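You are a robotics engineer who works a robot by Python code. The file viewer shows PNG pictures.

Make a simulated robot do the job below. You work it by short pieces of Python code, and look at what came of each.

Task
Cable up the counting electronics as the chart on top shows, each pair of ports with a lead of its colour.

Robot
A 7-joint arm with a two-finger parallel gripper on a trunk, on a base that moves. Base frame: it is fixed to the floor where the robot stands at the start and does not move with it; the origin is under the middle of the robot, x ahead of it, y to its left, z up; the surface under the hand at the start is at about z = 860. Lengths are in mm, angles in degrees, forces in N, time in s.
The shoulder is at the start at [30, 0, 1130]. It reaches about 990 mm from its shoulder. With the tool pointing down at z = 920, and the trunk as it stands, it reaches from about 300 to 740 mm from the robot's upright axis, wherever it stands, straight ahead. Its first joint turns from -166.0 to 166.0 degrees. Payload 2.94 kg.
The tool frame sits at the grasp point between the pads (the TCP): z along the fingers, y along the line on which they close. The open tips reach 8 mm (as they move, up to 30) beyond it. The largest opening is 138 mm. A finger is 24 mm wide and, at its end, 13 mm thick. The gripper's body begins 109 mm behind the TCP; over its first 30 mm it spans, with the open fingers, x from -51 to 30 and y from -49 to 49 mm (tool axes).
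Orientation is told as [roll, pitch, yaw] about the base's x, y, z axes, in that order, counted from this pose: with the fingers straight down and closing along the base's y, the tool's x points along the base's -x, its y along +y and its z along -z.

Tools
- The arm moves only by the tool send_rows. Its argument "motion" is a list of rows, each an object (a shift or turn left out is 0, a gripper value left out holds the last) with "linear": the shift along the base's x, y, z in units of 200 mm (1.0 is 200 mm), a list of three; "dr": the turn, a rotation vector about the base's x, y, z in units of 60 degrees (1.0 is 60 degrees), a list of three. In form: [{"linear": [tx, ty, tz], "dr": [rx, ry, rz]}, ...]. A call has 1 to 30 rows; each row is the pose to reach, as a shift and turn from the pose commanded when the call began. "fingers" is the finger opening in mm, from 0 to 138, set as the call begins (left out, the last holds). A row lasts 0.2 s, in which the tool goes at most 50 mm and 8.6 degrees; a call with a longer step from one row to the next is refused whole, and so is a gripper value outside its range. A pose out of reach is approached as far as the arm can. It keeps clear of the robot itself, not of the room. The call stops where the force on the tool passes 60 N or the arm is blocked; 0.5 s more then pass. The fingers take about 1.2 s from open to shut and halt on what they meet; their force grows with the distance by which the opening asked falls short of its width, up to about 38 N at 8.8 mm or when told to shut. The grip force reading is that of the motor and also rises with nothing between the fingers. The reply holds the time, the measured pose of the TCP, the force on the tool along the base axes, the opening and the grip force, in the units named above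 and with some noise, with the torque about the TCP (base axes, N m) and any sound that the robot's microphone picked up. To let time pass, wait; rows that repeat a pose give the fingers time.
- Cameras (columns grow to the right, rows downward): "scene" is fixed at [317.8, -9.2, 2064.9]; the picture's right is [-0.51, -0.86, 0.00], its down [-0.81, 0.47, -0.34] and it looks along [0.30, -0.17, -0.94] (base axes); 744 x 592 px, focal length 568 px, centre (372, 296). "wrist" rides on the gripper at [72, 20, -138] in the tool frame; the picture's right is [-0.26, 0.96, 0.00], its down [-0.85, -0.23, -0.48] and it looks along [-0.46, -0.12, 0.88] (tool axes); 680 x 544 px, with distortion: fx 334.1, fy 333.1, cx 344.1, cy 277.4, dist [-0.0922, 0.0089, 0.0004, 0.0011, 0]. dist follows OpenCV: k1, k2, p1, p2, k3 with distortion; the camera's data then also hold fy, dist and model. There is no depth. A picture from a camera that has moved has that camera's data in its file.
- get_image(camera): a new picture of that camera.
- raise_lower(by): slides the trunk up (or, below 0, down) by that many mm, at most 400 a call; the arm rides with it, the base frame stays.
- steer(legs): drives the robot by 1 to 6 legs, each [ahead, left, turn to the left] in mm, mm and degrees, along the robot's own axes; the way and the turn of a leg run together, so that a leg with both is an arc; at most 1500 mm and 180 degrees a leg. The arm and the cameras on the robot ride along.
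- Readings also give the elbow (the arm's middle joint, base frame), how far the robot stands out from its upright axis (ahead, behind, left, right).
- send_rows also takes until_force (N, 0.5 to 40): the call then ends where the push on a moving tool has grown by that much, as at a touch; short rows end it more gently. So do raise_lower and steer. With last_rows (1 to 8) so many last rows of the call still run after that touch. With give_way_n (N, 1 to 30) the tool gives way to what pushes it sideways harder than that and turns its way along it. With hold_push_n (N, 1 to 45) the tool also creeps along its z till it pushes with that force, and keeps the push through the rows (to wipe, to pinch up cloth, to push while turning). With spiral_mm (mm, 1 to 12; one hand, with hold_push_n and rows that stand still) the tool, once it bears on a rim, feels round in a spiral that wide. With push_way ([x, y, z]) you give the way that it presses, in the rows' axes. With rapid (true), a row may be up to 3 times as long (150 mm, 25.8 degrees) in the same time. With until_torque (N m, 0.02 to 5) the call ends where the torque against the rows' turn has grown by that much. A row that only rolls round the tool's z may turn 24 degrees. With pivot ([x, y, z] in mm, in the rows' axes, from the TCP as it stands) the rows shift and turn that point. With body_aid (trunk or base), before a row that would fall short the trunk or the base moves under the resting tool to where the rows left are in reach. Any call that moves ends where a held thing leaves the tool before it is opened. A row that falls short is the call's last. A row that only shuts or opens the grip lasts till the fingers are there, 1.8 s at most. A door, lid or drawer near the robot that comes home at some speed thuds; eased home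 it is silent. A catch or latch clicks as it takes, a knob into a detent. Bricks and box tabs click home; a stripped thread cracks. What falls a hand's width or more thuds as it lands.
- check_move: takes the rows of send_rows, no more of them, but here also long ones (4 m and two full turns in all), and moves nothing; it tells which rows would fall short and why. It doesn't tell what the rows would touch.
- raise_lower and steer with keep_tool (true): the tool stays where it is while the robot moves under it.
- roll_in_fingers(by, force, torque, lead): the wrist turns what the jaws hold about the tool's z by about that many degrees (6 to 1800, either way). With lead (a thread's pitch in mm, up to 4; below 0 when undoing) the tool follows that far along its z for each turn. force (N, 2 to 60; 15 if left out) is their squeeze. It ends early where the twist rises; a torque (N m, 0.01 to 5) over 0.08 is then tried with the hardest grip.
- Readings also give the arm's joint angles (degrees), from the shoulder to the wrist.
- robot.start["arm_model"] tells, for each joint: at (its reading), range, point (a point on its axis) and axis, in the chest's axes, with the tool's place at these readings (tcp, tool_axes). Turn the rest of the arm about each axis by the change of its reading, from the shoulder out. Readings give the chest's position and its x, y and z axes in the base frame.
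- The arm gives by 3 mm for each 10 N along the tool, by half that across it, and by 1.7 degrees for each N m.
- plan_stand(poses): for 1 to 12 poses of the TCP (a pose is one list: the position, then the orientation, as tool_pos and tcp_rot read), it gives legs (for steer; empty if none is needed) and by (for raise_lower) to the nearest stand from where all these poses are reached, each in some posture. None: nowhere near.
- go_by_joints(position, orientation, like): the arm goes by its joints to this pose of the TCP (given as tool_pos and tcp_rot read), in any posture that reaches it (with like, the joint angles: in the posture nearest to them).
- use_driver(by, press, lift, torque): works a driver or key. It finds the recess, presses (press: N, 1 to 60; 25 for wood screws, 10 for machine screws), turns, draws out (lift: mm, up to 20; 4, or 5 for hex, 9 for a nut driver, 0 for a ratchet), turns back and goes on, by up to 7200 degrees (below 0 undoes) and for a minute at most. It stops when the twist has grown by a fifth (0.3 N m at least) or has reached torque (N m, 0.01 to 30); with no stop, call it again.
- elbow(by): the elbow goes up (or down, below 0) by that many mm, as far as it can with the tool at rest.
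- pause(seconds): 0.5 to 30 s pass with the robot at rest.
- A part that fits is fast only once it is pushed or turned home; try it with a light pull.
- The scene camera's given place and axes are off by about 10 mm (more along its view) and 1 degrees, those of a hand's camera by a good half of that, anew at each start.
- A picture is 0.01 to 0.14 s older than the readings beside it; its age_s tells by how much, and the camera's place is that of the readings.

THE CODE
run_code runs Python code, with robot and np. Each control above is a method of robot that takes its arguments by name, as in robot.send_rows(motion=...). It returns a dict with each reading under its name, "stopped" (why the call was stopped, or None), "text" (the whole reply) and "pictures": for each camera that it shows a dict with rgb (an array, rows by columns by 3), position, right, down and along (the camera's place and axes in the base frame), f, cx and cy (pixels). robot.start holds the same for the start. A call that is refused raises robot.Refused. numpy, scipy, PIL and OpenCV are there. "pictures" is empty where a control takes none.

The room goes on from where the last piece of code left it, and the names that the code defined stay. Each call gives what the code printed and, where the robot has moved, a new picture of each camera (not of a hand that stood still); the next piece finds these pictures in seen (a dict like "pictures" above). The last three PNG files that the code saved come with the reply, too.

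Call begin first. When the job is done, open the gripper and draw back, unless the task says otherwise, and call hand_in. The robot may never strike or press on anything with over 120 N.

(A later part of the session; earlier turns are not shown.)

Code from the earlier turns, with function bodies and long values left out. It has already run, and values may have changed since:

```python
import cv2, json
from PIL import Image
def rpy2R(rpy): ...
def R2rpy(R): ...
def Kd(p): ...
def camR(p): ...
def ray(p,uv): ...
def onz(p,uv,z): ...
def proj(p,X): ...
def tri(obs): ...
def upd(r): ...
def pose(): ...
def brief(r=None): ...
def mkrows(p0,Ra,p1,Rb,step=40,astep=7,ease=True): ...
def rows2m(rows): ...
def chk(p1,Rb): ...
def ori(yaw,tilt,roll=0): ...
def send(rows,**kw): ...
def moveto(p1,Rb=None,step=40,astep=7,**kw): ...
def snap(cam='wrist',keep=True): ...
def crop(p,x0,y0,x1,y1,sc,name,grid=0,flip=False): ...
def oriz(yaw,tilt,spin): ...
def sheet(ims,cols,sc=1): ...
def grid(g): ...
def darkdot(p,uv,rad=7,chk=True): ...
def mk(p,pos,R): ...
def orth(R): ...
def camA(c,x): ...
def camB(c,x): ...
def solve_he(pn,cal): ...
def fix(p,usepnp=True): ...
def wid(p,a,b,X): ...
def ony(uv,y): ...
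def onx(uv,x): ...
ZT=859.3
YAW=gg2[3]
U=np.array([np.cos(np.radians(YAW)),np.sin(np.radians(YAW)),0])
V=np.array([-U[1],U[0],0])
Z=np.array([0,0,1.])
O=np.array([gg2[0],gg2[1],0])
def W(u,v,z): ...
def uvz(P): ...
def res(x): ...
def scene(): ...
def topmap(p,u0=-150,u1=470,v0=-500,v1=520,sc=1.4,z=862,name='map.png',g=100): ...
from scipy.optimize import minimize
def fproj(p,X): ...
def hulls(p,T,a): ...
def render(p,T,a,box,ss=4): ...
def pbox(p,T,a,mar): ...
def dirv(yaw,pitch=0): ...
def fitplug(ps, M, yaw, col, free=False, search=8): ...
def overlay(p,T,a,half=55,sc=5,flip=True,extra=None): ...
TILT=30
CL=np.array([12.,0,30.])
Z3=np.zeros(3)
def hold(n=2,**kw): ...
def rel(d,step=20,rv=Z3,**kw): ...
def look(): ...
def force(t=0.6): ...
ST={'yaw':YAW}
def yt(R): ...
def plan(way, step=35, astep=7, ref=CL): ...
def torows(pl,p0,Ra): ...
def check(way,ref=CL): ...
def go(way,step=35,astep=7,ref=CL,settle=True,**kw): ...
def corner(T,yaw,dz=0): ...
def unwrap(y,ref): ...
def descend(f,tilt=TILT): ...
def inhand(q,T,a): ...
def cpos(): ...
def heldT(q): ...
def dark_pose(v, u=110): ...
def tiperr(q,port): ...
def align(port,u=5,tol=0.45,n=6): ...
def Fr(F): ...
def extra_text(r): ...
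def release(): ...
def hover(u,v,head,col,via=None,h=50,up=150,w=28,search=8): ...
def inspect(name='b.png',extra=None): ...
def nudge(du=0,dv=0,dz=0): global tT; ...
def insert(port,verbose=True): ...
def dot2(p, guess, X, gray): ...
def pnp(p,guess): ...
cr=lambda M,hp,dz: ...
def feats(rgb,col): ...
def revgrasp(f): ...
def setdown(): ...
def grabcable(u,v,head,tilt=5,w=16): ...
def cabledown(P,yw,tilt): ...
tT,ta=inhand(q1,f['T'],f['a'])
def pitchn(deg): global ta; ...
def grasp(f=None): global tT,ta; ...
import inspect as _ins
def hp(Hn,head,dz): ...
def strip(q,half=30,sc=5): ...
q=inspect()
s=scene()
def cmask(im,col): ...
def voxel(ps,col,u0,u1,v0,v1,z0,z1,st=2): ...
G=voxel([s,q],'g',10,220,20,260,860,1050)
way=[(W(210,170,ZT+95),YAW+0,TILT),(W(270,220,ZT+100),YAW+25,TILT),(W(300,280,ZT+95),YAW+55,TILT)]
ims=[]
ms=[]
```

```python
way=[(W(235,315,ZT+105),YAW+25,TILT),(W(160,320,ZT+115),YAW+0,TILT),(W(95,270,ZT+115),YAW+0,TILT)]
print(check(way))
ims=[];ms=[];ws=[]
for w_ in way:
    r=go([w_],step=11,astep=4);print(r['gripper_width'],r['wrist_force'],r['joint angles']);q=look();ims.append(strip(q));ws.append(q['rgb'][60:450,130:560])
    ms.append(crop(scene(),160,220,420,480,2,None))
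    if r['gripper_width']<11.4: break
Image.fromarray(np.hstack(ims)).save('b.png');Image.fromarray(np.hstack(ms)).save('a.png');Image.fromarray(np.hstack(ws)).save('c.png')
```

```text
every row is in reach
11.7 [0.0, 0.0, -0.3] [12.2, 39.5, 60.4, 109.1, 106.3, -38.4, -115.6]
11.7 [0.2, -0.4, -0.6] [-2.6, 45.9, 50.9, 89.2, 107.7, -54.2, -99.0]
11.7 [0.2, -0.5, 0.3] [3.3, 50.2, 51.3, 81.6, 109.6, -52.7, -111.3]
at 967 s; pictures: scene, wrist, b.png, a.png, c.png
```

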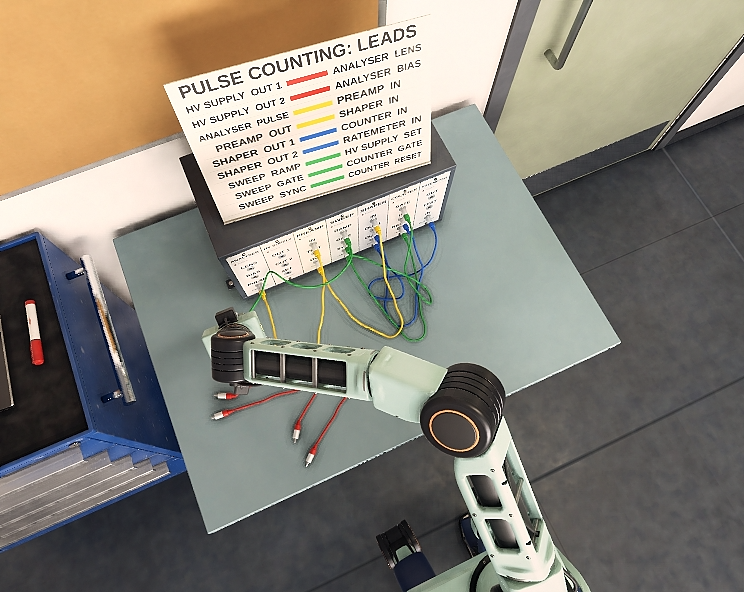

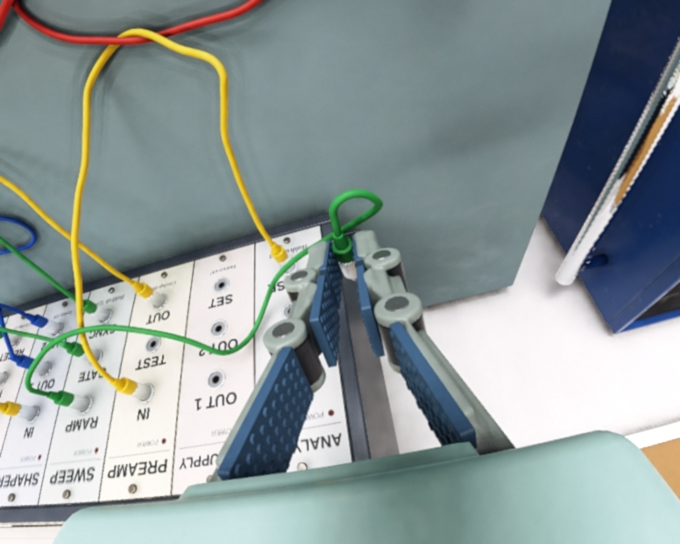

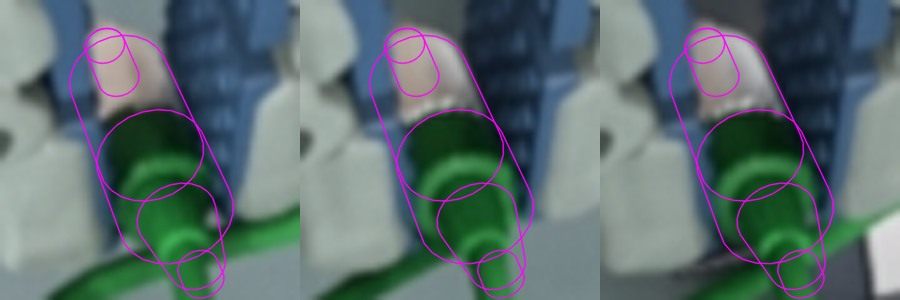

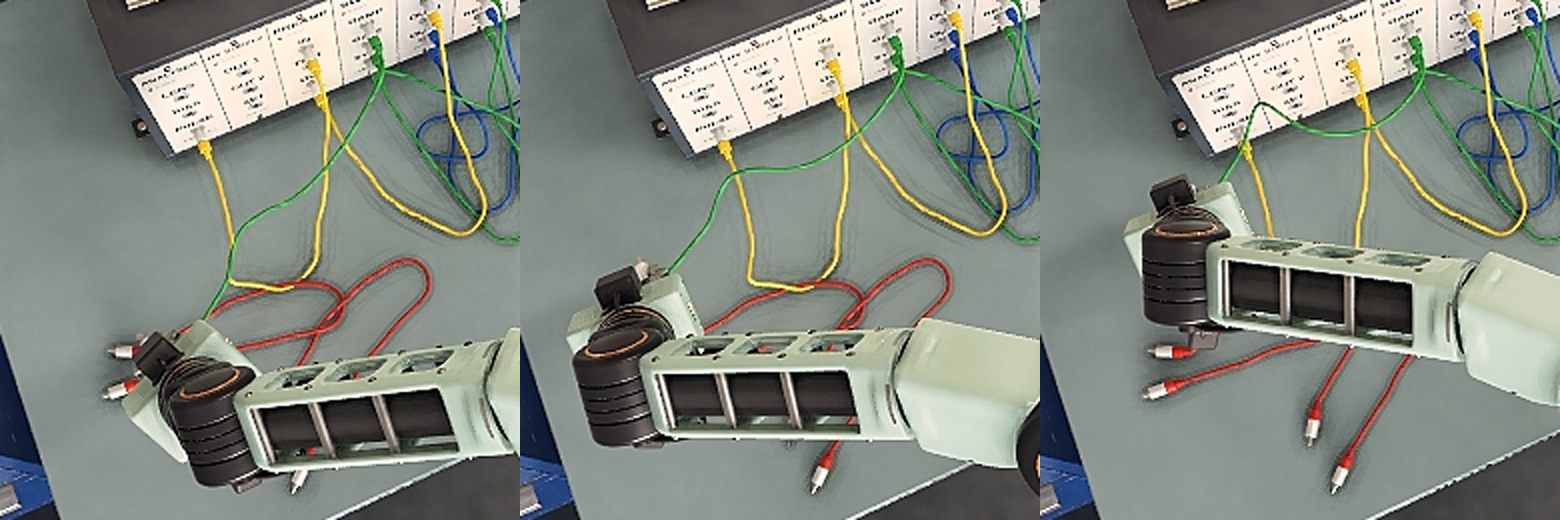

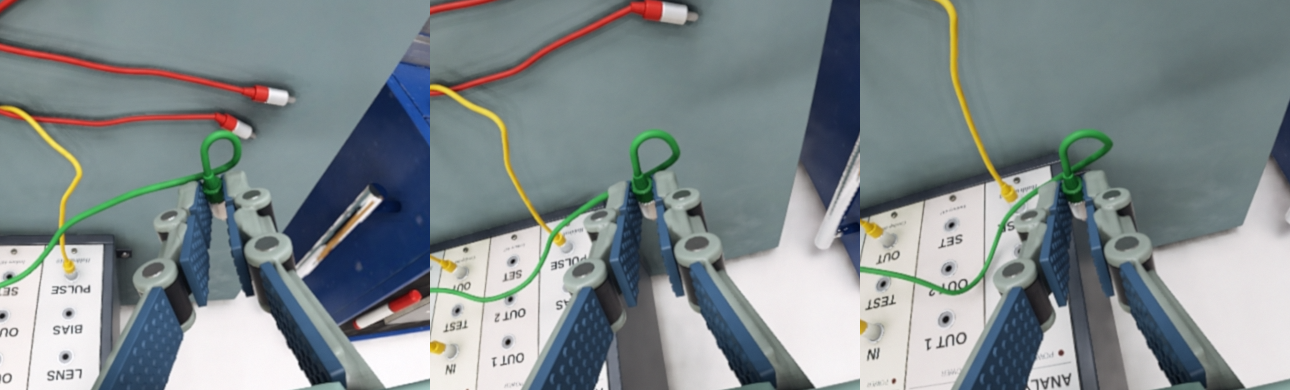

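```python
print([(j['range']) for j in robot.start['arm_model']['joints']] if 'joints' in robot.start['arm_model'] else robot.start['arm_model'])
go([(W(170,290,ZT+115),YAW+0,TILT),(W(240,220,ZT+105),YAW-20,25)],step=11,astep=4);print(brief())
def chk(way):
    pl=plan(way,140,28,CL);p0,Ra=pose();return robot.check_move(motion=rows2m(torows(pl,p0,Ra)))['text']
print(chk([(W(270,170,ZT+95),YAW-90,25),(W(330,90,ZT+80),YAW-170,25)]))
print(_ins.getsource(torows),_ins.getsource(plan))
```

```text
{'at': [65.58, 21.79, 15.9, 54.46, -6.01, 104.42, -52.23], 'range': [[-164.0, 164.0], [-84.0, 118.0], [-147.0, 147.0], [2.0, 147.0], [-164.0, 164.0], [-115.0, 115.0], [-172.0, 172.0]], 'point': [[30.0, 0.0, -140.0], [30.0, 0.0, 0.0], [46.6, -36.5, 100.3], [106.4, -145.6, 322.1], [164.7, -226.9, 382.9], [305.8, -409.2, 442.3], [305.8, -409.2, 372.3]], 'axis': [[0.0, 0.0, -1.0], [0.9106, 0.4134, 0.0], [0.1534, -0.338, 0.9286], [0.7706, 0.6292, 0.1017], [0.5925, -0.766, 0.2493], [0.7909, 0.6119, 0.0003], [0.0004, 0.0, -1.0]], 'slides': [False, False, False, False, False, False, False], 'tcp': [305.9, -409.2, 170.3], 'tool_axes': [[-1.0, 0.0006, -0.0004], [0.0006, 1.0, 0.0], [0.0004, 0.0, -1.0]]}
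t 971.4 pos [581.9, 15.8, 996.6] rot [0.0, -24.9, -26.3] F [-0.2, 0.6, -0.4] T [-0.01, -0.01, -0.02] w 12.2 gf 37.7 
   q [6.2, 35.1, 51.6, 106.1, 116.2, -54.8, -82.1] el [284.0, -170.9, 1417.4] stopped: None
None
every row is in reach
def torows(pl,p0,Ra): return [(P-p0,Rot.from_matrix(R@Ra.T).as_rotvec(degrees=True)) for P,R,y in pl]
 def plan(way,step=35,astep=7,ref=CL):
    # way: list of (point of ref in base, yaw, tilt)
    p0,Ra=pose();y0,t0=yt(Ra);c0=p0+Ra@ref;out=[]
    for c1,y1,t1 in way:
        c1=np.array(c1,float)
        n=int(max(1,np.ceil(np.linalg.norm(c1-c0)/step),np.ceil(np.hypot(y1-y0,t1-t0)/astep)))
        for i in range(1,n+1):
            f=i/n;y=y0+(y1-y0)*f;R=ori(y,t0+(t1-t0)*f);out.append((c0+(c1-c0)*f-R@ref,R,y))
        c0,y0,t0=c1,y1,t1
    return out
at 971 s; pictures: scene, wrist
```

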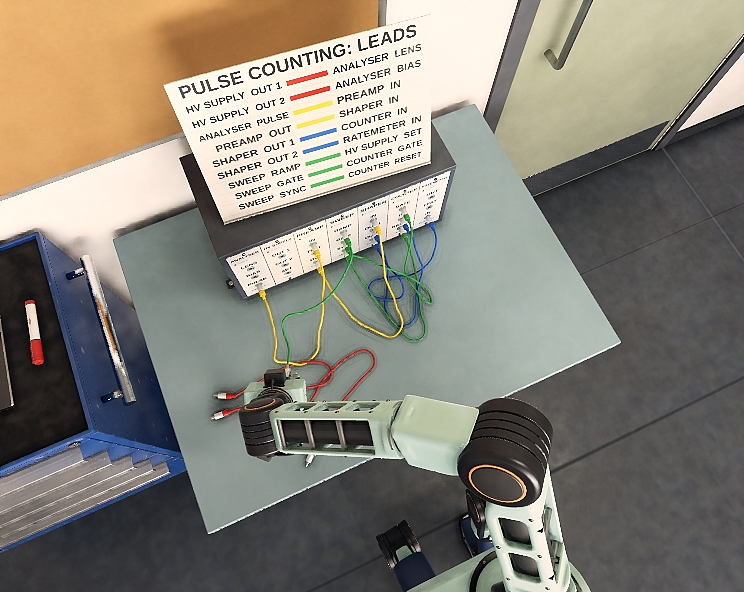

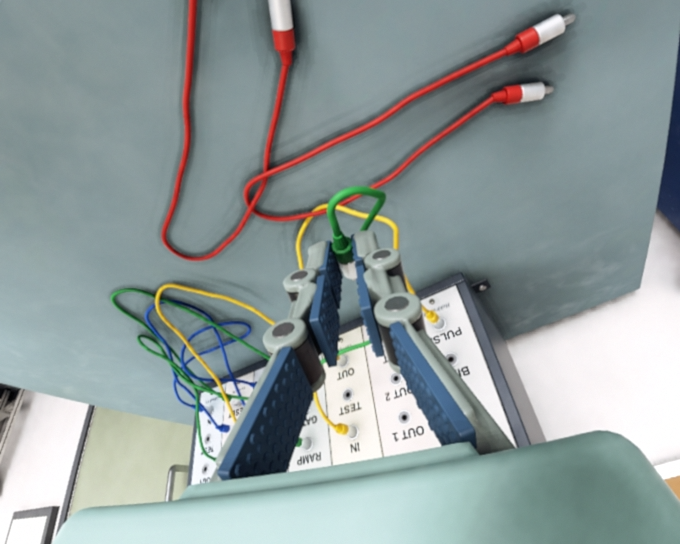

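```python
way=[(W(265,180,ZT+95),YAW-70,25),(W(300,130,ZT+85),YAW-120,22),(W(340,90,ZT+75),YAW-170,20)]
ims=[];ms=[];ws=[]
for w_ in way:
    r=go([w_],step=11,astep=5);print(r['gripper_width'],r['wrist_force'],r['joint angles'],r['elbow']);q=look();ims.append(strip(q));ws.append(q['rgb'][0:390,130:560])
    ms.append(crop(scene(),200,220,460,480,2,None))
    if r['gripper_width']<11.4: break
Image.fromarray(np.hstack(ims)).save('b.png');Image.fromarray(np.hstack(ms)).save('a.png');Image.fromarray(np.hstack(ws)).save('c.png')
for h in (-215,-240,-270):
    for t_ in (30,15): print(h,t_,chk([(W(345,90,ZT+20),YAW+h,t_)])[:200])
```

```text
12.2 [0.6, 0.1, 0.0] [-3.8, 39.8, 41.8, 94.5, 128.7, -73.8, -45.5] [310.5, -135.1, 1395.4]
12.2 [-0.2, 0.2, -0.4] [0.9, 40.7, 35.5, 90.7, 146.9, -78.8, -14.5] [312.9, -155.4, 1391.3]
12.2 [-0.1, -0.5, -0.7] [25.5, 42.1, 51.8, 100.2, 151.9, -74.7, 27.0] [295.4, -256.3, 1390.9]
-215 30 every row is in reach
-215 15 every row is in reach
-240 30 every row is in reach
-240 15 every row is in reach
-270 30 every row is in reach
-270 15 every row is in reach
at 979 s; pictures: scene, wrist, b.png, a.png, c.png
```

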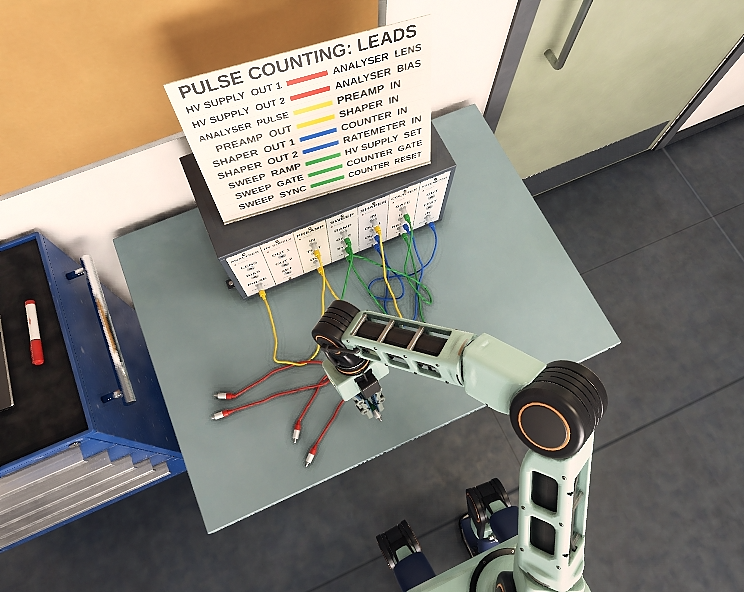

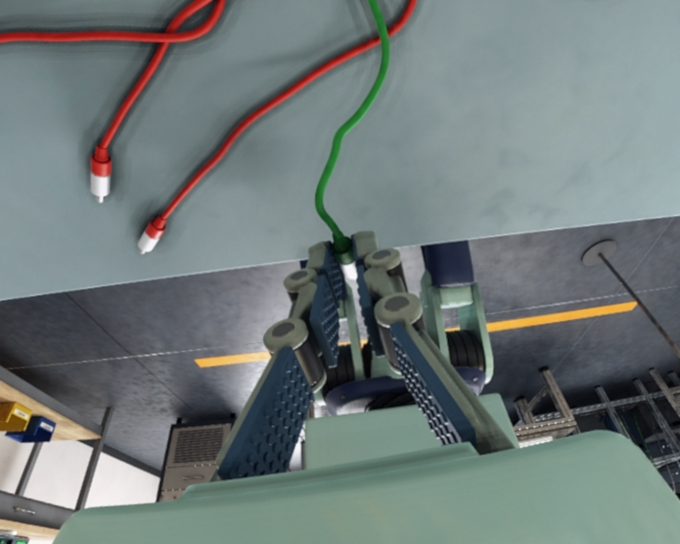

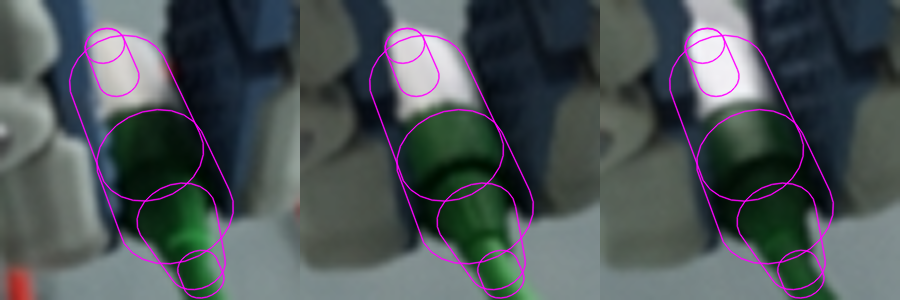

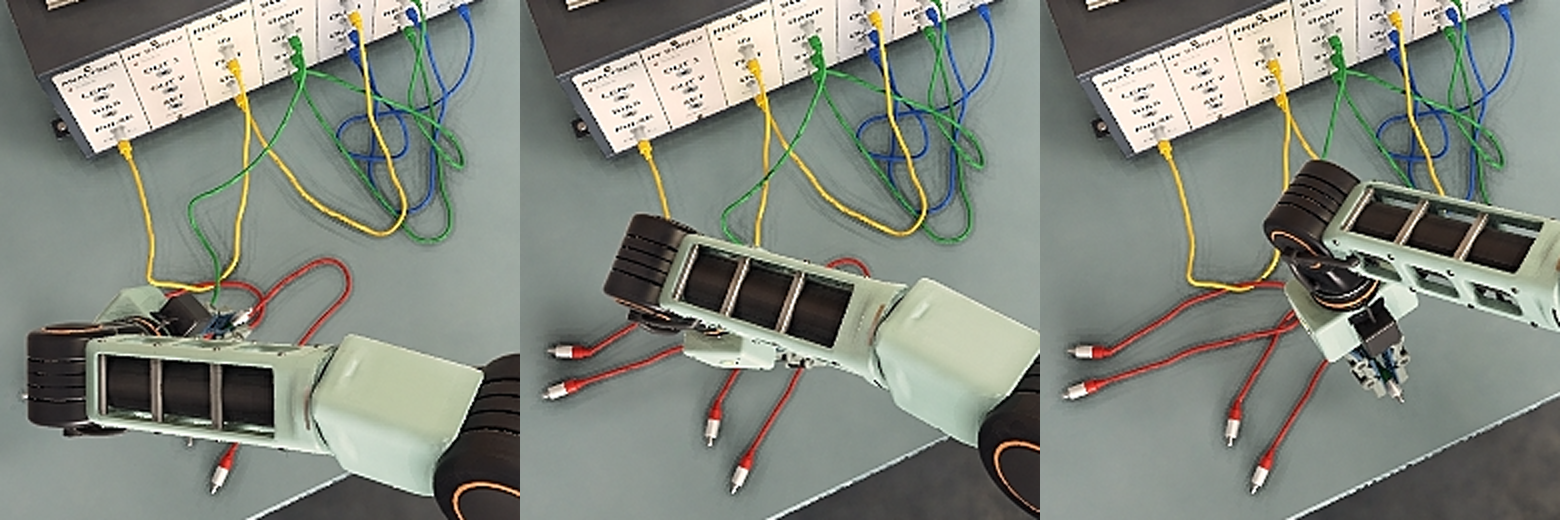

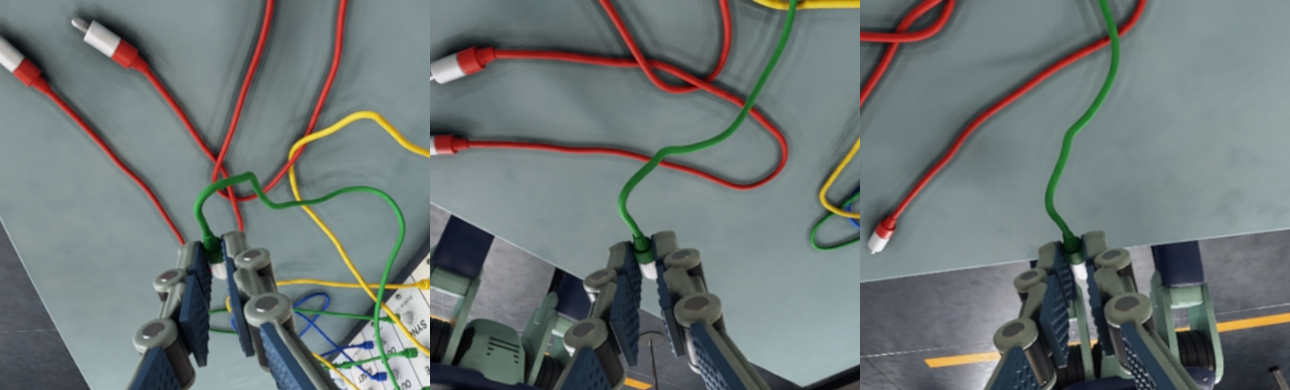

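```python
way=[(W(365,90,ZT+75),YAW-215,20),(W(365,150,ZT+70),YAW-265,25)]
ims=[];ms=[];ws=[]
for w_ in way:
    r=go([w_],step=11,astep=5);print(r['gripper_width'],r['wrist_force'],r['joint angles'],r['elbow']);q=look();ims.append(strip(q));ws.append(q['rgb'][0:390,130:560])
    if r['gripper_width']<11.4: break
Image.fromarray(np.hstack(ims)).save('b.png');Image.fromarray(np.hstack(ws)).save('c.png')
def chk2(way):
    pl=plan(way,35,7,CL);p0,Ra=pose()
    if len(pl)>30: pl=plan(way,60,12,CL)
    return robot.check_move(motion=rows2m(torows(pl,p0,Ra)))['text']
for t_ in (30,45,55,15):
    print(t_,chk2([(W(330,180,ZT+85),YAW-310,t_),(W(260,175,ZT+85),YAW-360,t_),(W(60,140,ZT+55),YAW-360,30)])[:500])
```

```text
12.2 [1.3, -0.1, -0.6] [46.2, 48.8, 70.1, 109.6, 148.6, -67.4, 72.5] [254.3, -345.2, 1364.3]
12.2 [-0.6, -0.5, -0.6] [56.1, 50.6, 78.9, 123.5, 143.1, -43.9, 126.4] [221.0, -382.0, 1357.8]
30 would fall short: row 10, 11, 12, 13, 14, 15, 16, 17, 18, 19, 20, 21 (row 10: joint 5, 7 at its end (1 is at the shoulder); short by 8.0 mm and 7.0 degrees; another posture of the arm reaches the last pose; with body_aid the robot looks for a place from which the rows are in reach)
45 would fall short: row 11, 12, 13, 14, 15, 16, 17, 18, 19, 20, 21, 22 (row 11: joint 4, 5, 7 at its end (1 is at the shoulder); short by 3.0 mm and 3.0 degrees; another posture of the arm reaches the last pose; with body_aid the robot looks for a place from which the rows are in reach)
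55 would fall short: row 8, 9, 10, 11, 12, 13, 14, 15, 16, 17, 18, 19, 20, 21, 22 (row 8: joint 4 at its end (1 is at the shoulder); short by 2.0 mm and 3.0 degrees; another posture of the arm reaches the last pose; with body_aid the robot looks for a place from which the rows are in reach)
15 would fall short: row 9, 10, 11, 12, 13, 14, 15, 16, 17, 18, 19, 20, 21 (row 9: joint 5, 7 at its end (1 is at the shoulder); short by 5.0 mm and 4.0 degrees; another posture of the arm reaches the last pose; with body_aid the robot looks for a place from which the rows are in reach)
at 985 s; pictures: scene, wrist, b.png, c.png
```

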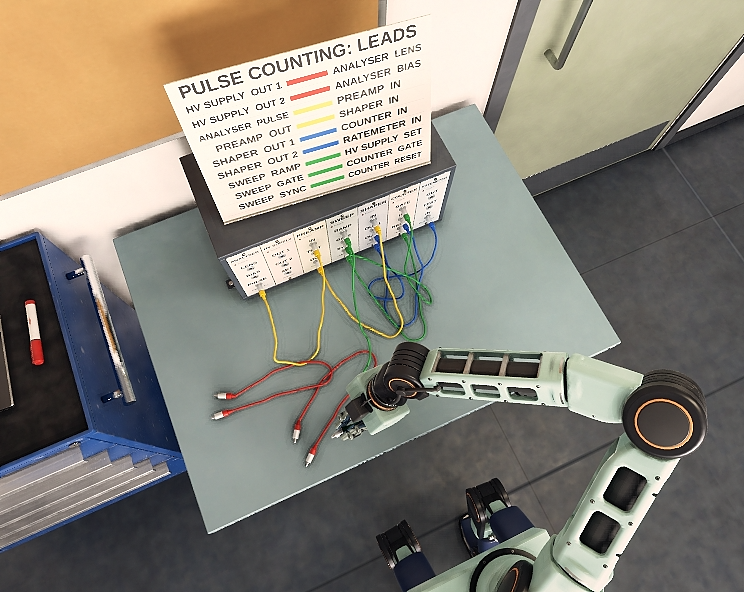

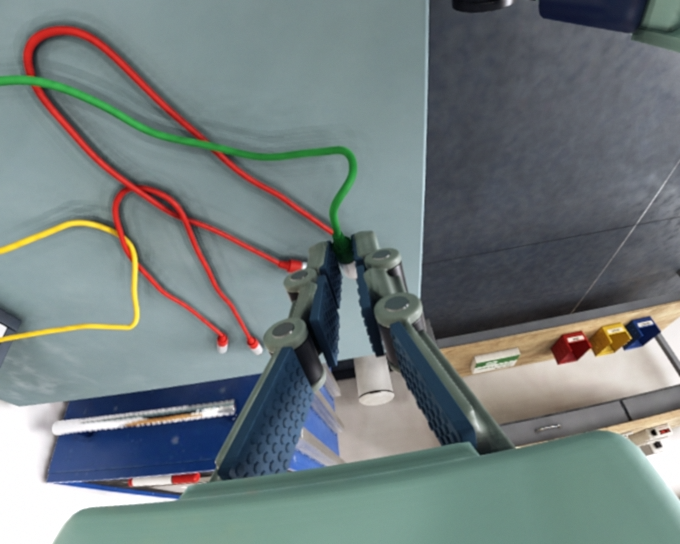

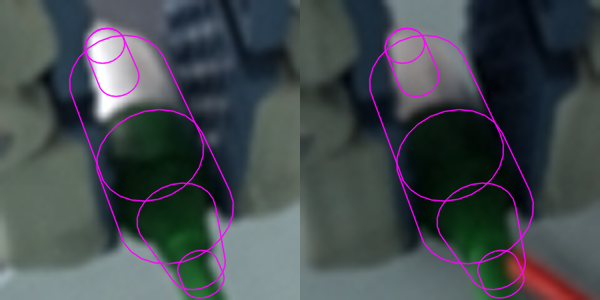

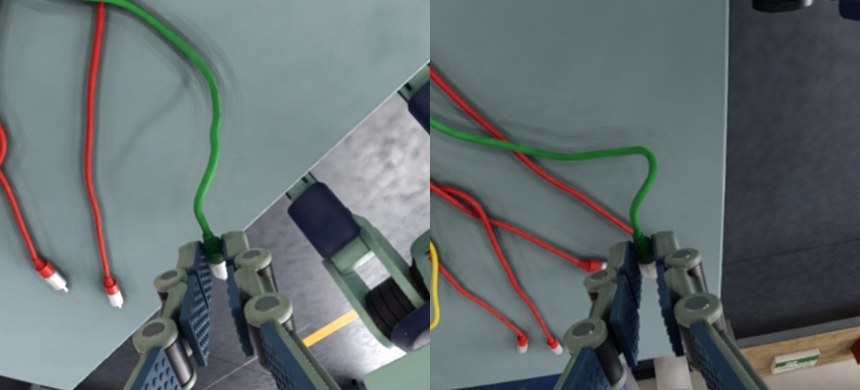

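```python
way=[(W(365,85,ZT+55),YAW-235,28),(W(335,52,ZT+25),YAW-225,30),(W(347,64,ZT+6),YAW-225,30)]
print(chk2(way))
go(way,step=9,astep=4);print(brief())
def softdown(n=9):
    r=upd(robot.send_rows(motion=rows2m([(np.array([0,0,-(i+1.)]),Z3) for i in range(n)]),until_force=2.5))
    print('down',uvz(cpos()),r['stopped'] is not None)
    rel([0,0,0.7]);hold(3,fingers=17);upd(robot.pause(seconds=1.0));hold(2,fingers=26);upd(robot.pause(seconds=0.5))
    rel([0,0,14],step=3);rel([0,0,36],step=12);upd(robot.pause(seconds=0.7))
softdown()
q=look();topmap(q,u0=230,u1=440,v0=-60,v1=200,name='c.png',sc=3.5,g=20,z=864)
```

```text
every row is in reach
t 988.8 pos [462.1, -133.8, 896.5] rot [0.3, -29.7, 128.2] F [0.4, 0.5, -0.2] T [-0.01, -0.02, -0.04] w 12.2 gf 38.1 
   q [52.6, 71.9, 74.0, 103.2, 136.0, -73.2, 81.1] el [267.1, -424.7, 1238.6] stopped: None
None
down [348.461  62.039 858.796] True
at 998 s; pictures: scene, wrist, c.png
```

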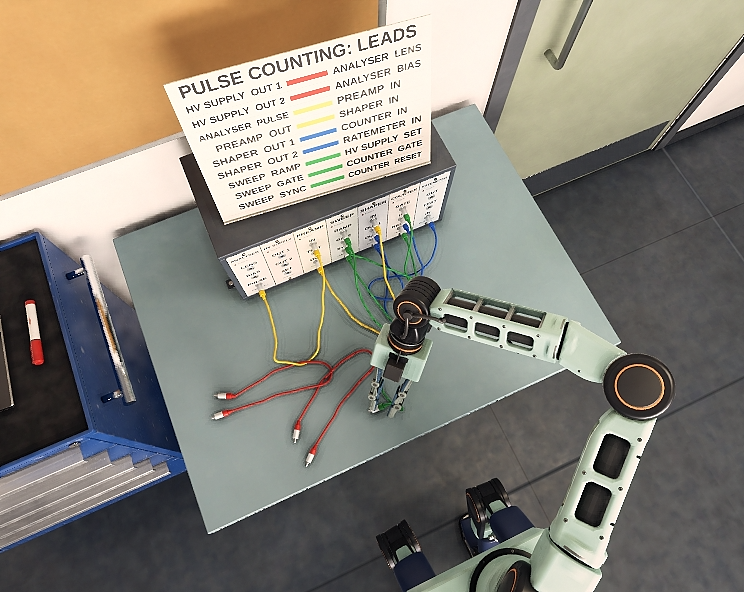

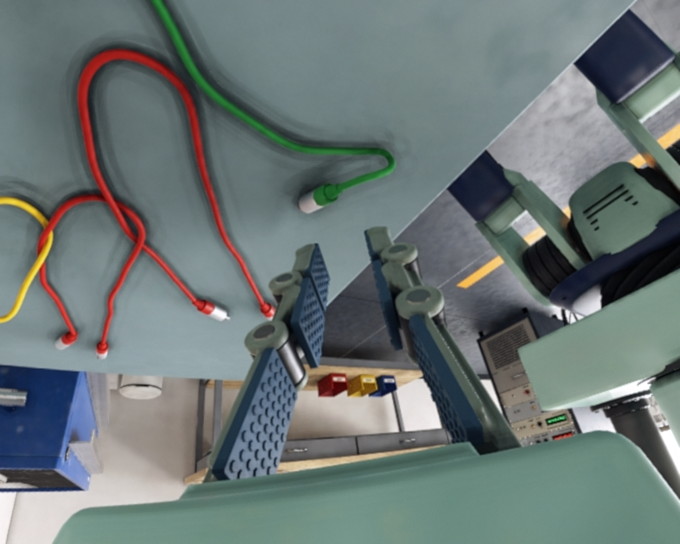

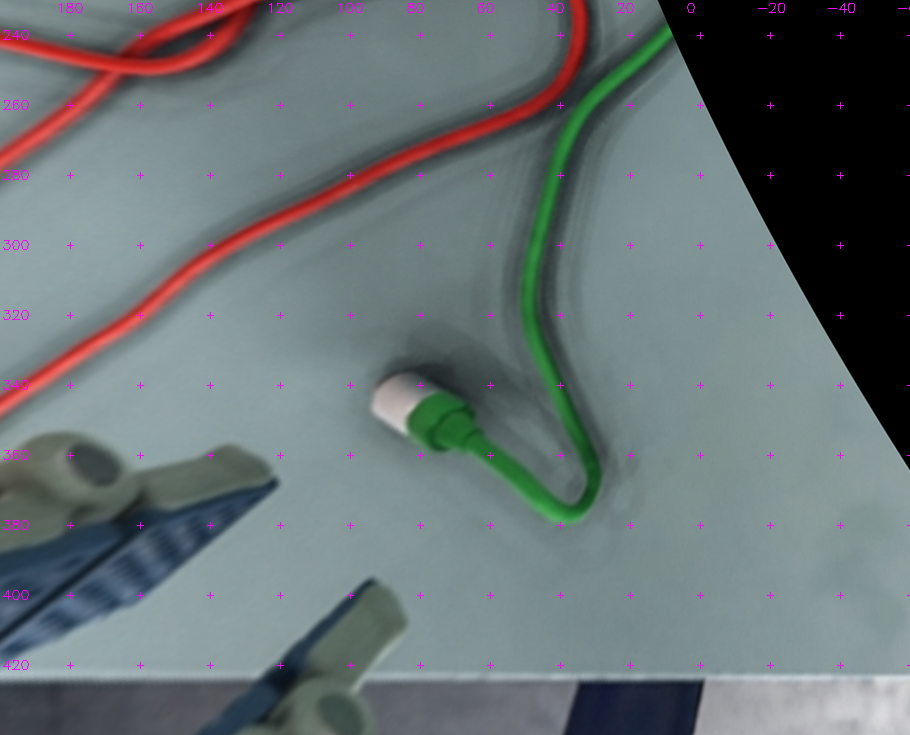

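```python
q1=q
go([(W(290,50,ZT+200),YAW-215,20)],step=25)
go([(W(250,0,ZT+230),YAW-120,10),(W(250,0,ZT+230),YAW-20,5),(W(260,0,ZT+230),YAW+40,15)],step=30,astep=8);print(brief())
s=scene();topmap(s,u0=-50,u1=440,v0=-200,v1=430,name='a.png',sc=1.7)
q=look();topmap(q,u0=230,u1=440,v0=-60,v1=200,name='c.png',sc=3.5,g=20,z=864)
```

```text
t 1007.2 pos [542.1, -201.2, 1121.9] rot [0.0, -15.2, 33.8] F [1.5, 0.9, 0.3] T [-0.01, -0.02, -0.03] w 25.8 gf 0.0 
   q [59.0, 74.5, 116.1, 102.1, 109.2, -96.1, -170.0] el [229.6, -444.1, 1247.1] stopped: None
None
at 1007 s; pictures: scene, wrist, a.png, c.png
```

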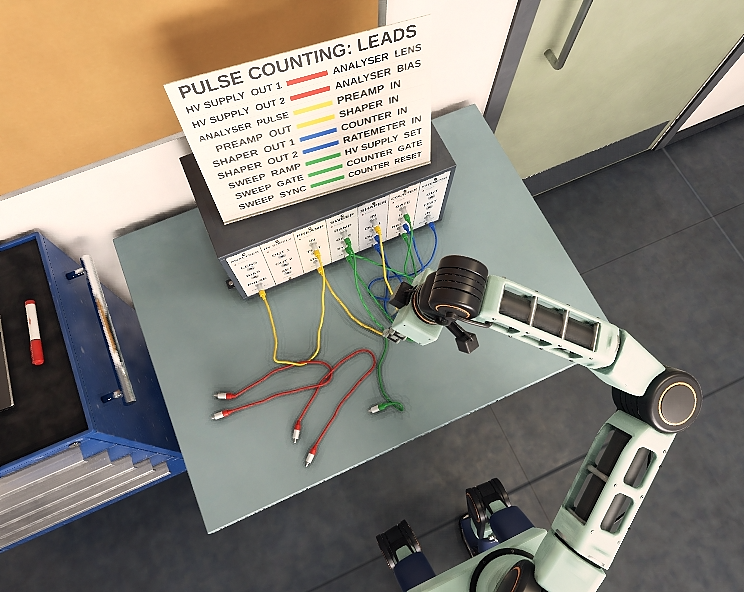

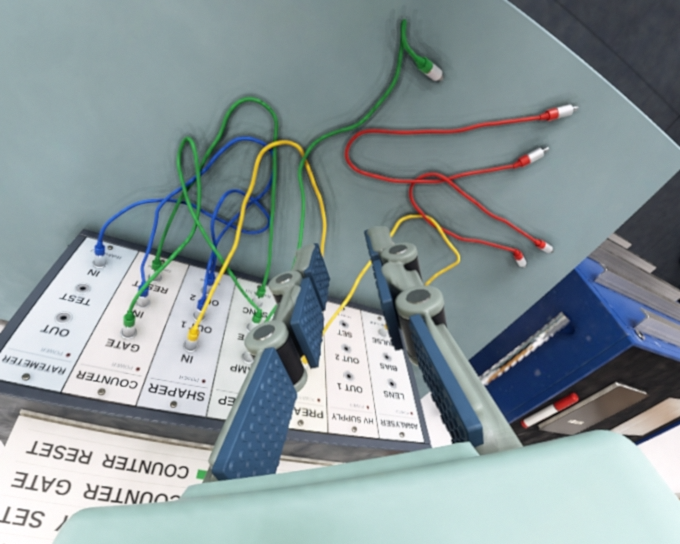

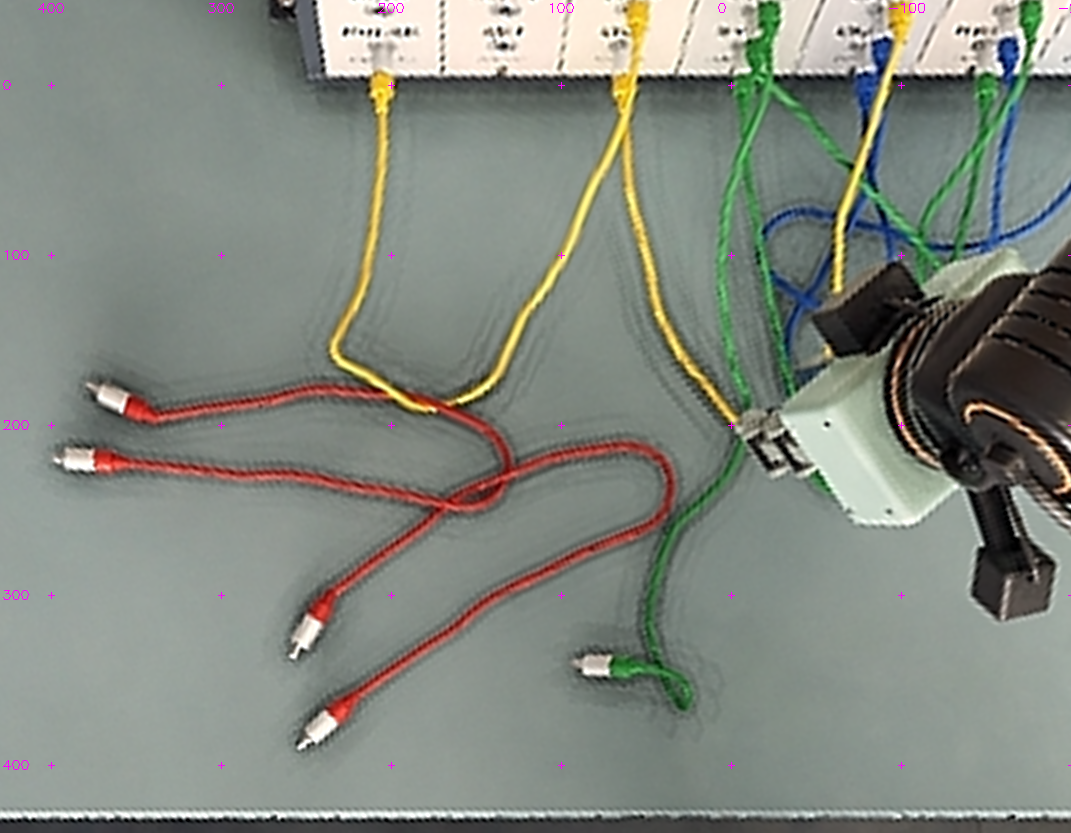

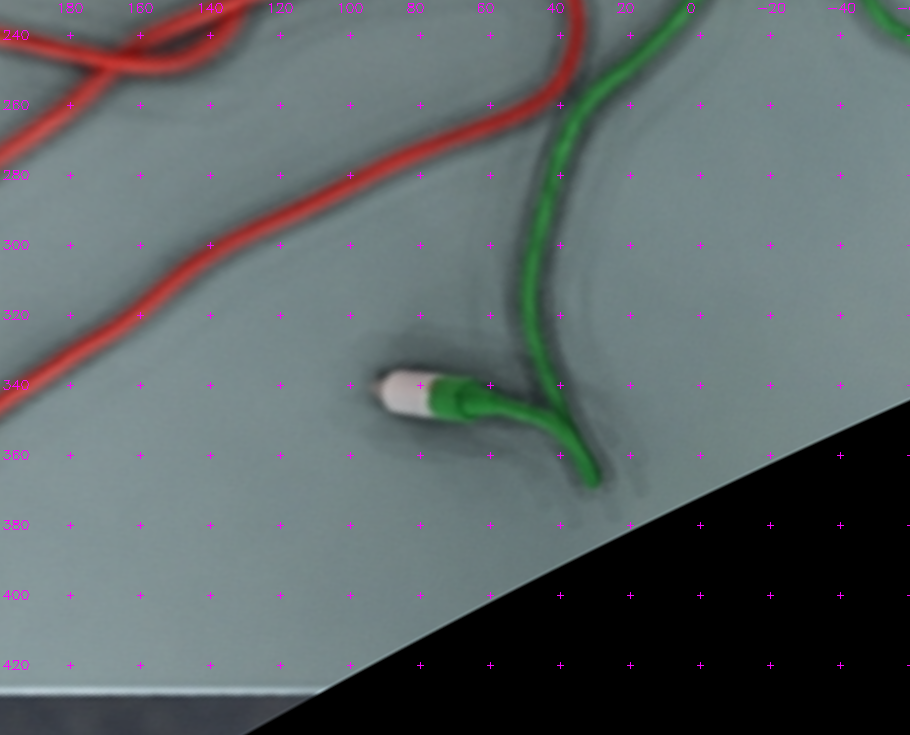

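```python
best=None
def fit5(ps,M,yaw,pitch,col):
    D=[]
    for p in ps:
        box=pbox(p,M+dirv(yaw,pitch)*26.4,dirv(yaw,pitch),14+6*p['f']/np.linalg.norm(M-p['position']))
        D.append((p,box)+feats(p['rgb'][box[1]:box[3],box[0]:box[2]],col))
    def un(x):
        a=dirv(yaw+x[2]*3,pitch+x[4]*3);return M+[x[0],x[1],x[3]]+a*26.4,a
    def cost(x):
        T,a=un(x);s_=0
        for p,box,c,m in D:
            n,mm,cc=render(p,T,a,box,4);s_+=-(cc*(2*c-1)).sum()-0.7*(mm*(2*m-0.8-c)).sum()+(n*c).sum()
        return s_
    x0=np.zeros(5)
    for st in (2.5,1.2,0.5):
        o=minimize(cost,x0,method='Nelder-Mead',options=dict(initial_simplex=np.vstack([x0,x0+st*np.eye(5)]),xatol=.03,fatol=.05));x0=o.x
    T,a=un(x0);ar=sum(sum(k.sum()*w for k,w in zip(render(p,T,a,box),(0,.84,1))) for p,box,c,m in D)
    return dict(T=T,a=a,M=T-a*26.4,yaw=np.degrees(np.arctan2(a[1],a[0])),pitch=np.degrees(np.arcsin(a[2])),q=-o.fun/ar)
q2=q
f=fit5([q1,q2],W(341,75,873),YAW+85,-25,'g');print(uvz(f['M']),uvz(f['T']),f['yaw']-YAW,f['pitch'],f['q'],q1['npnp'],q2['npnp'])
Image.fromarray(np.hstack([overlay(p,f['T'],f['a'],half=40,sc=6) for p in (q1,q2)])).save('a.png')
yw=YAW+85;R=ori(yw,10);P=W(335,50,ZT+200)-R@CL
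try:
    r=upd(robot.go_by_joints(position=list(map(float,P)),orientation=[0.,-10.,float(yw)],like=[10,25,10,115,0,45,-95]));ST['yaw']=yw
except Exception as e: print('ERR',e)
print(brief())
```

```text
[343.829  69.645 873.413] [341.034  93.365 862.167] 83.28022806060386 -25.2142006790272 0.6960657798822961 0 7
t 1012.6 pos [471.9, -138.8, 1089.9] rot [0.0, -10.1, 78.6] F [0.1, 0.0, -0.6] T [0.03, 0.01, -0.03] w 25.8 gf 0.2 
   q [25.3, 7.8, 28.3, 110.4, 7.0, 61.6, -85.4] el [133.6, -174.7, 1487.6] stopped: None
None
at 1013 s; pictures: scene, wrist, a.png
```

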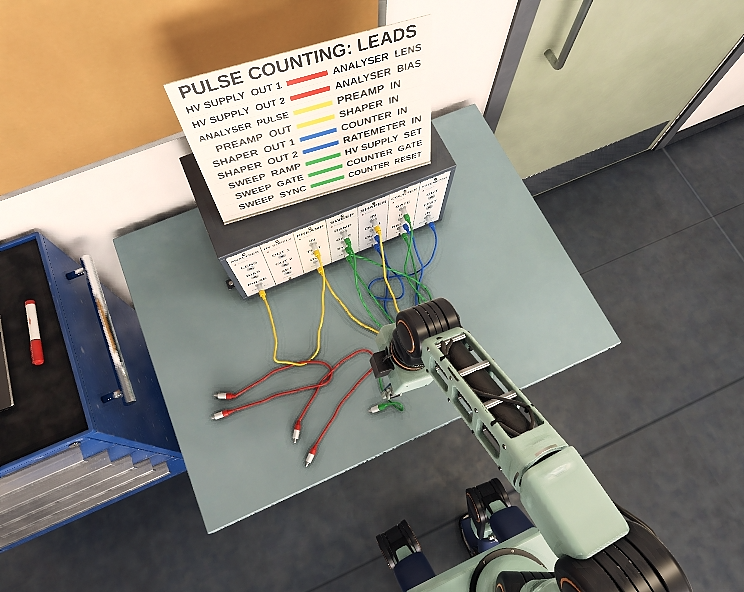

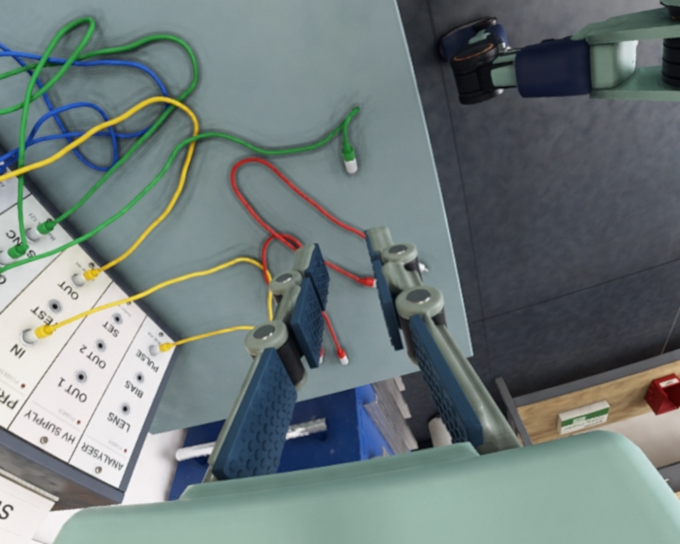

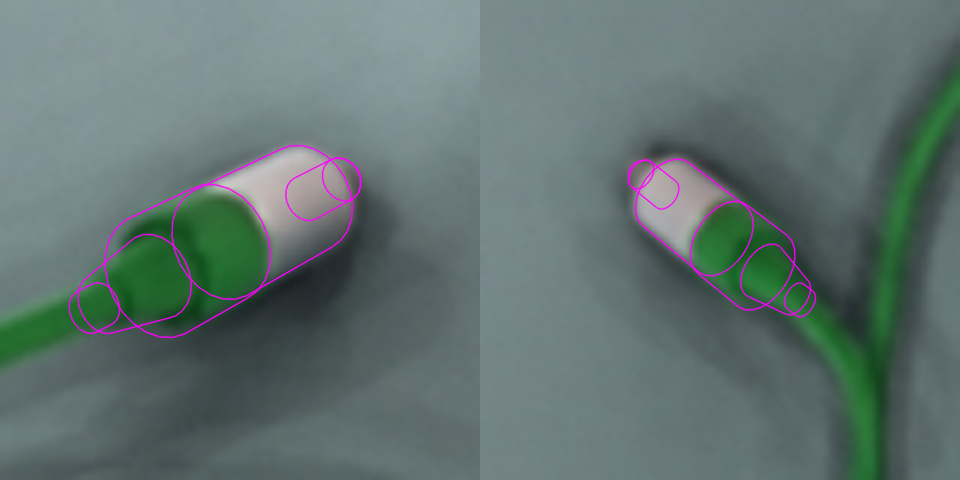

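```python
tG=np.array([-22.9,-0.8,38.9])
def gpose(f,up=0):
    tl=TILT+f['pitch'];R=ori(f['yaw'],tl);p=f['T']-R@tG+Z*up
    return p+R@CL,unwrap(f['yaw'],ST['yaw']),tl
way=[gpose(f,100),gpose(f,40)];print(check(way+[gpose(f,0)]))
go(way,fingers=26);q3=look()
f=fit5([q1,q2,q3],f['M'],f['yaw'],f['pitch'],'g');print(uvz(f['M']),uvz(f['T']),f['yaw']-YAW,f['pitch'],f['q'],q3['npnp'])
f3=fit5([q3],f['M'],f['yaw'],f['pitch'],'g');print(uvz(f3['M']),uvz(f3['T']),f3['yaw']-YAW,f3['pitch'],f3['q'])
Image.fromarray(np.hstack([overlay(p,f['T'],f['a'],half=40,sc=6) for p in (q1,q2,q3)])).save('a.png')
c,y_,tl=gpose(f);R=ori(y_,tl);print('rear corner',uvz(c),'front corner',uvz(c+R@np.array([-24,0,0])),tl)
```

```text
every row is in reach
[344.76   71.43  871.572] [341.889  95.403 860.893] 83.1717741910706 -23.860377803425717 0.7364799293351466 0
[344.874  71.633 871.928] [341.973  95.677 861.421] 83.11954484318784 -23.453390426612334 0.8434326568108811
rear corner [346.922  60.099 866.01 ] front corner [344.085  83.792 868.576] 6.139622196574283
at 1014 s; pictures: scene, wrist, a.png
```

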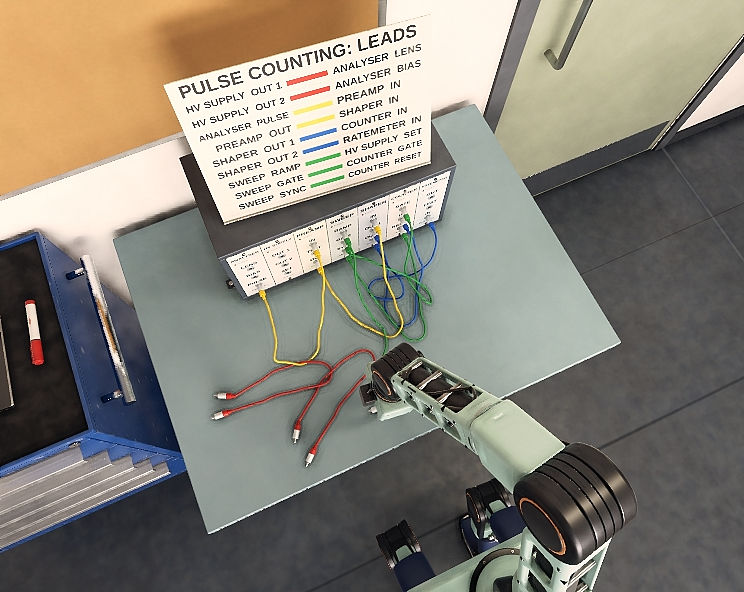

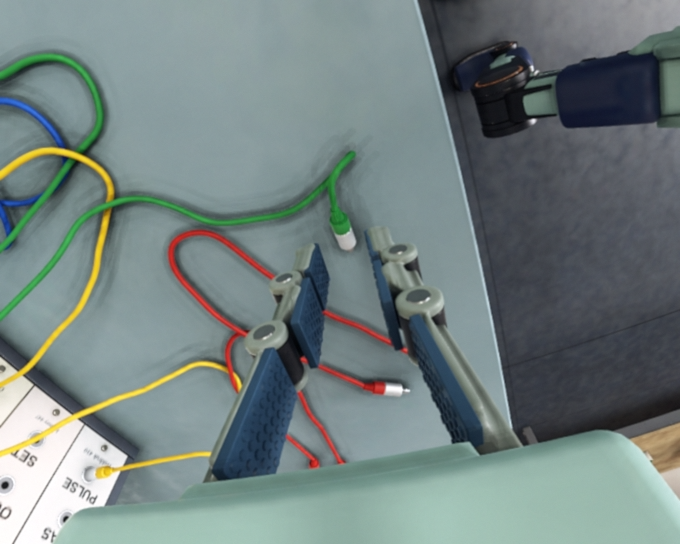

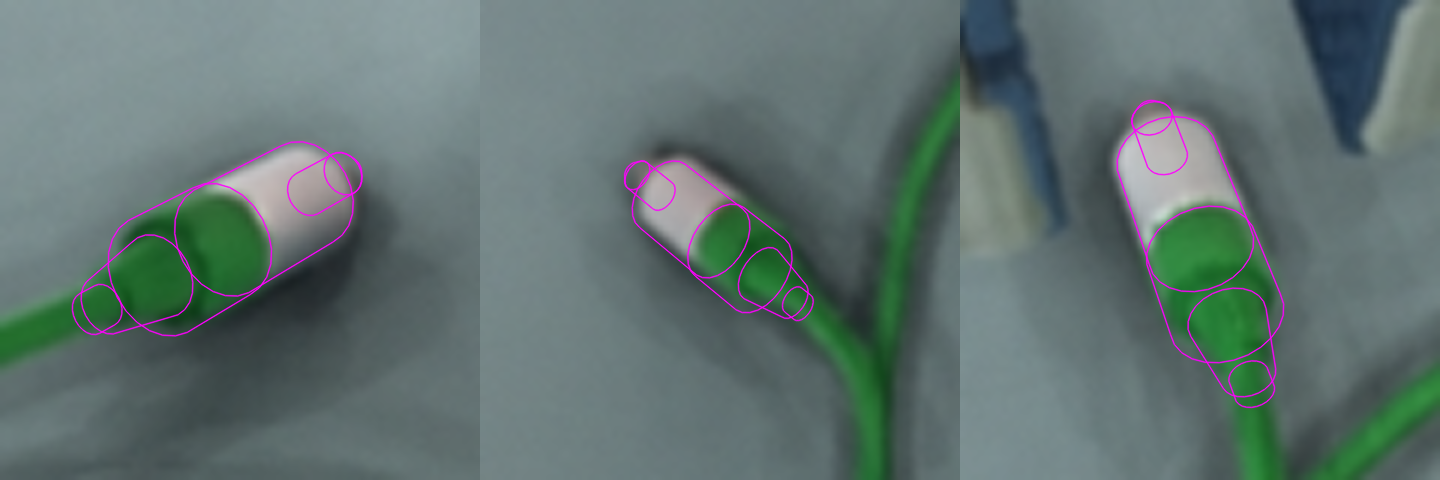

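```python
way=[(W(335,60,ZT+90),YAW+60,6),(W(322,70,ZT+65),YAW+5,14)]
print(check(way));go(way);q4=look();print(brief(),q4['npnp'])
f4=fit5([q3,q4],f['M'],f['yaw'],f['pitch'],'g');print(uvz(f4['M']),uvz(f4['T']),f4['yaw']-YAW,f4['pitch'],f4['q'])
f5=fit5([q4],f['M'],f['yaw'],f['pitch'],'g');print(uvz(f5['M']),uvz(f5['T']),f5['yaw']-YAW,f5['pitch'],f5['q'])
Image.fromarray(np.hstack([overlay(p,f4['T'],f4['a'],half=45,sc=7) for p in (q3,q4)])).save('a.png')
```

```text
every row is in reach
t 1017.1 pos [491.2, -125.5, 955.9] rot [0.0, -14.0, -1.7] F [-0.2, 0.0, 0.3] T [-0.03, -0.02, 0.0] w 25.8 gf 0.0 
   q [-6.2, 14.4, 3.8, 127.7, -5.6, 24.0, 9.9] el [182.4, -143.1, 1472.6] stopped: None
None 0
[344.836  71.004 874.529] [341.828  94.546 862.967] 82.718911192733 -25.974300535321333 0.8064468056270983
[343.716  71.147 872.78 ] [340.953  95.028 861.871] 83.39941442555185 -24.408016489250826 0.8376485232833041
at 1017 s; pictures: scene, wrist, a.png
```

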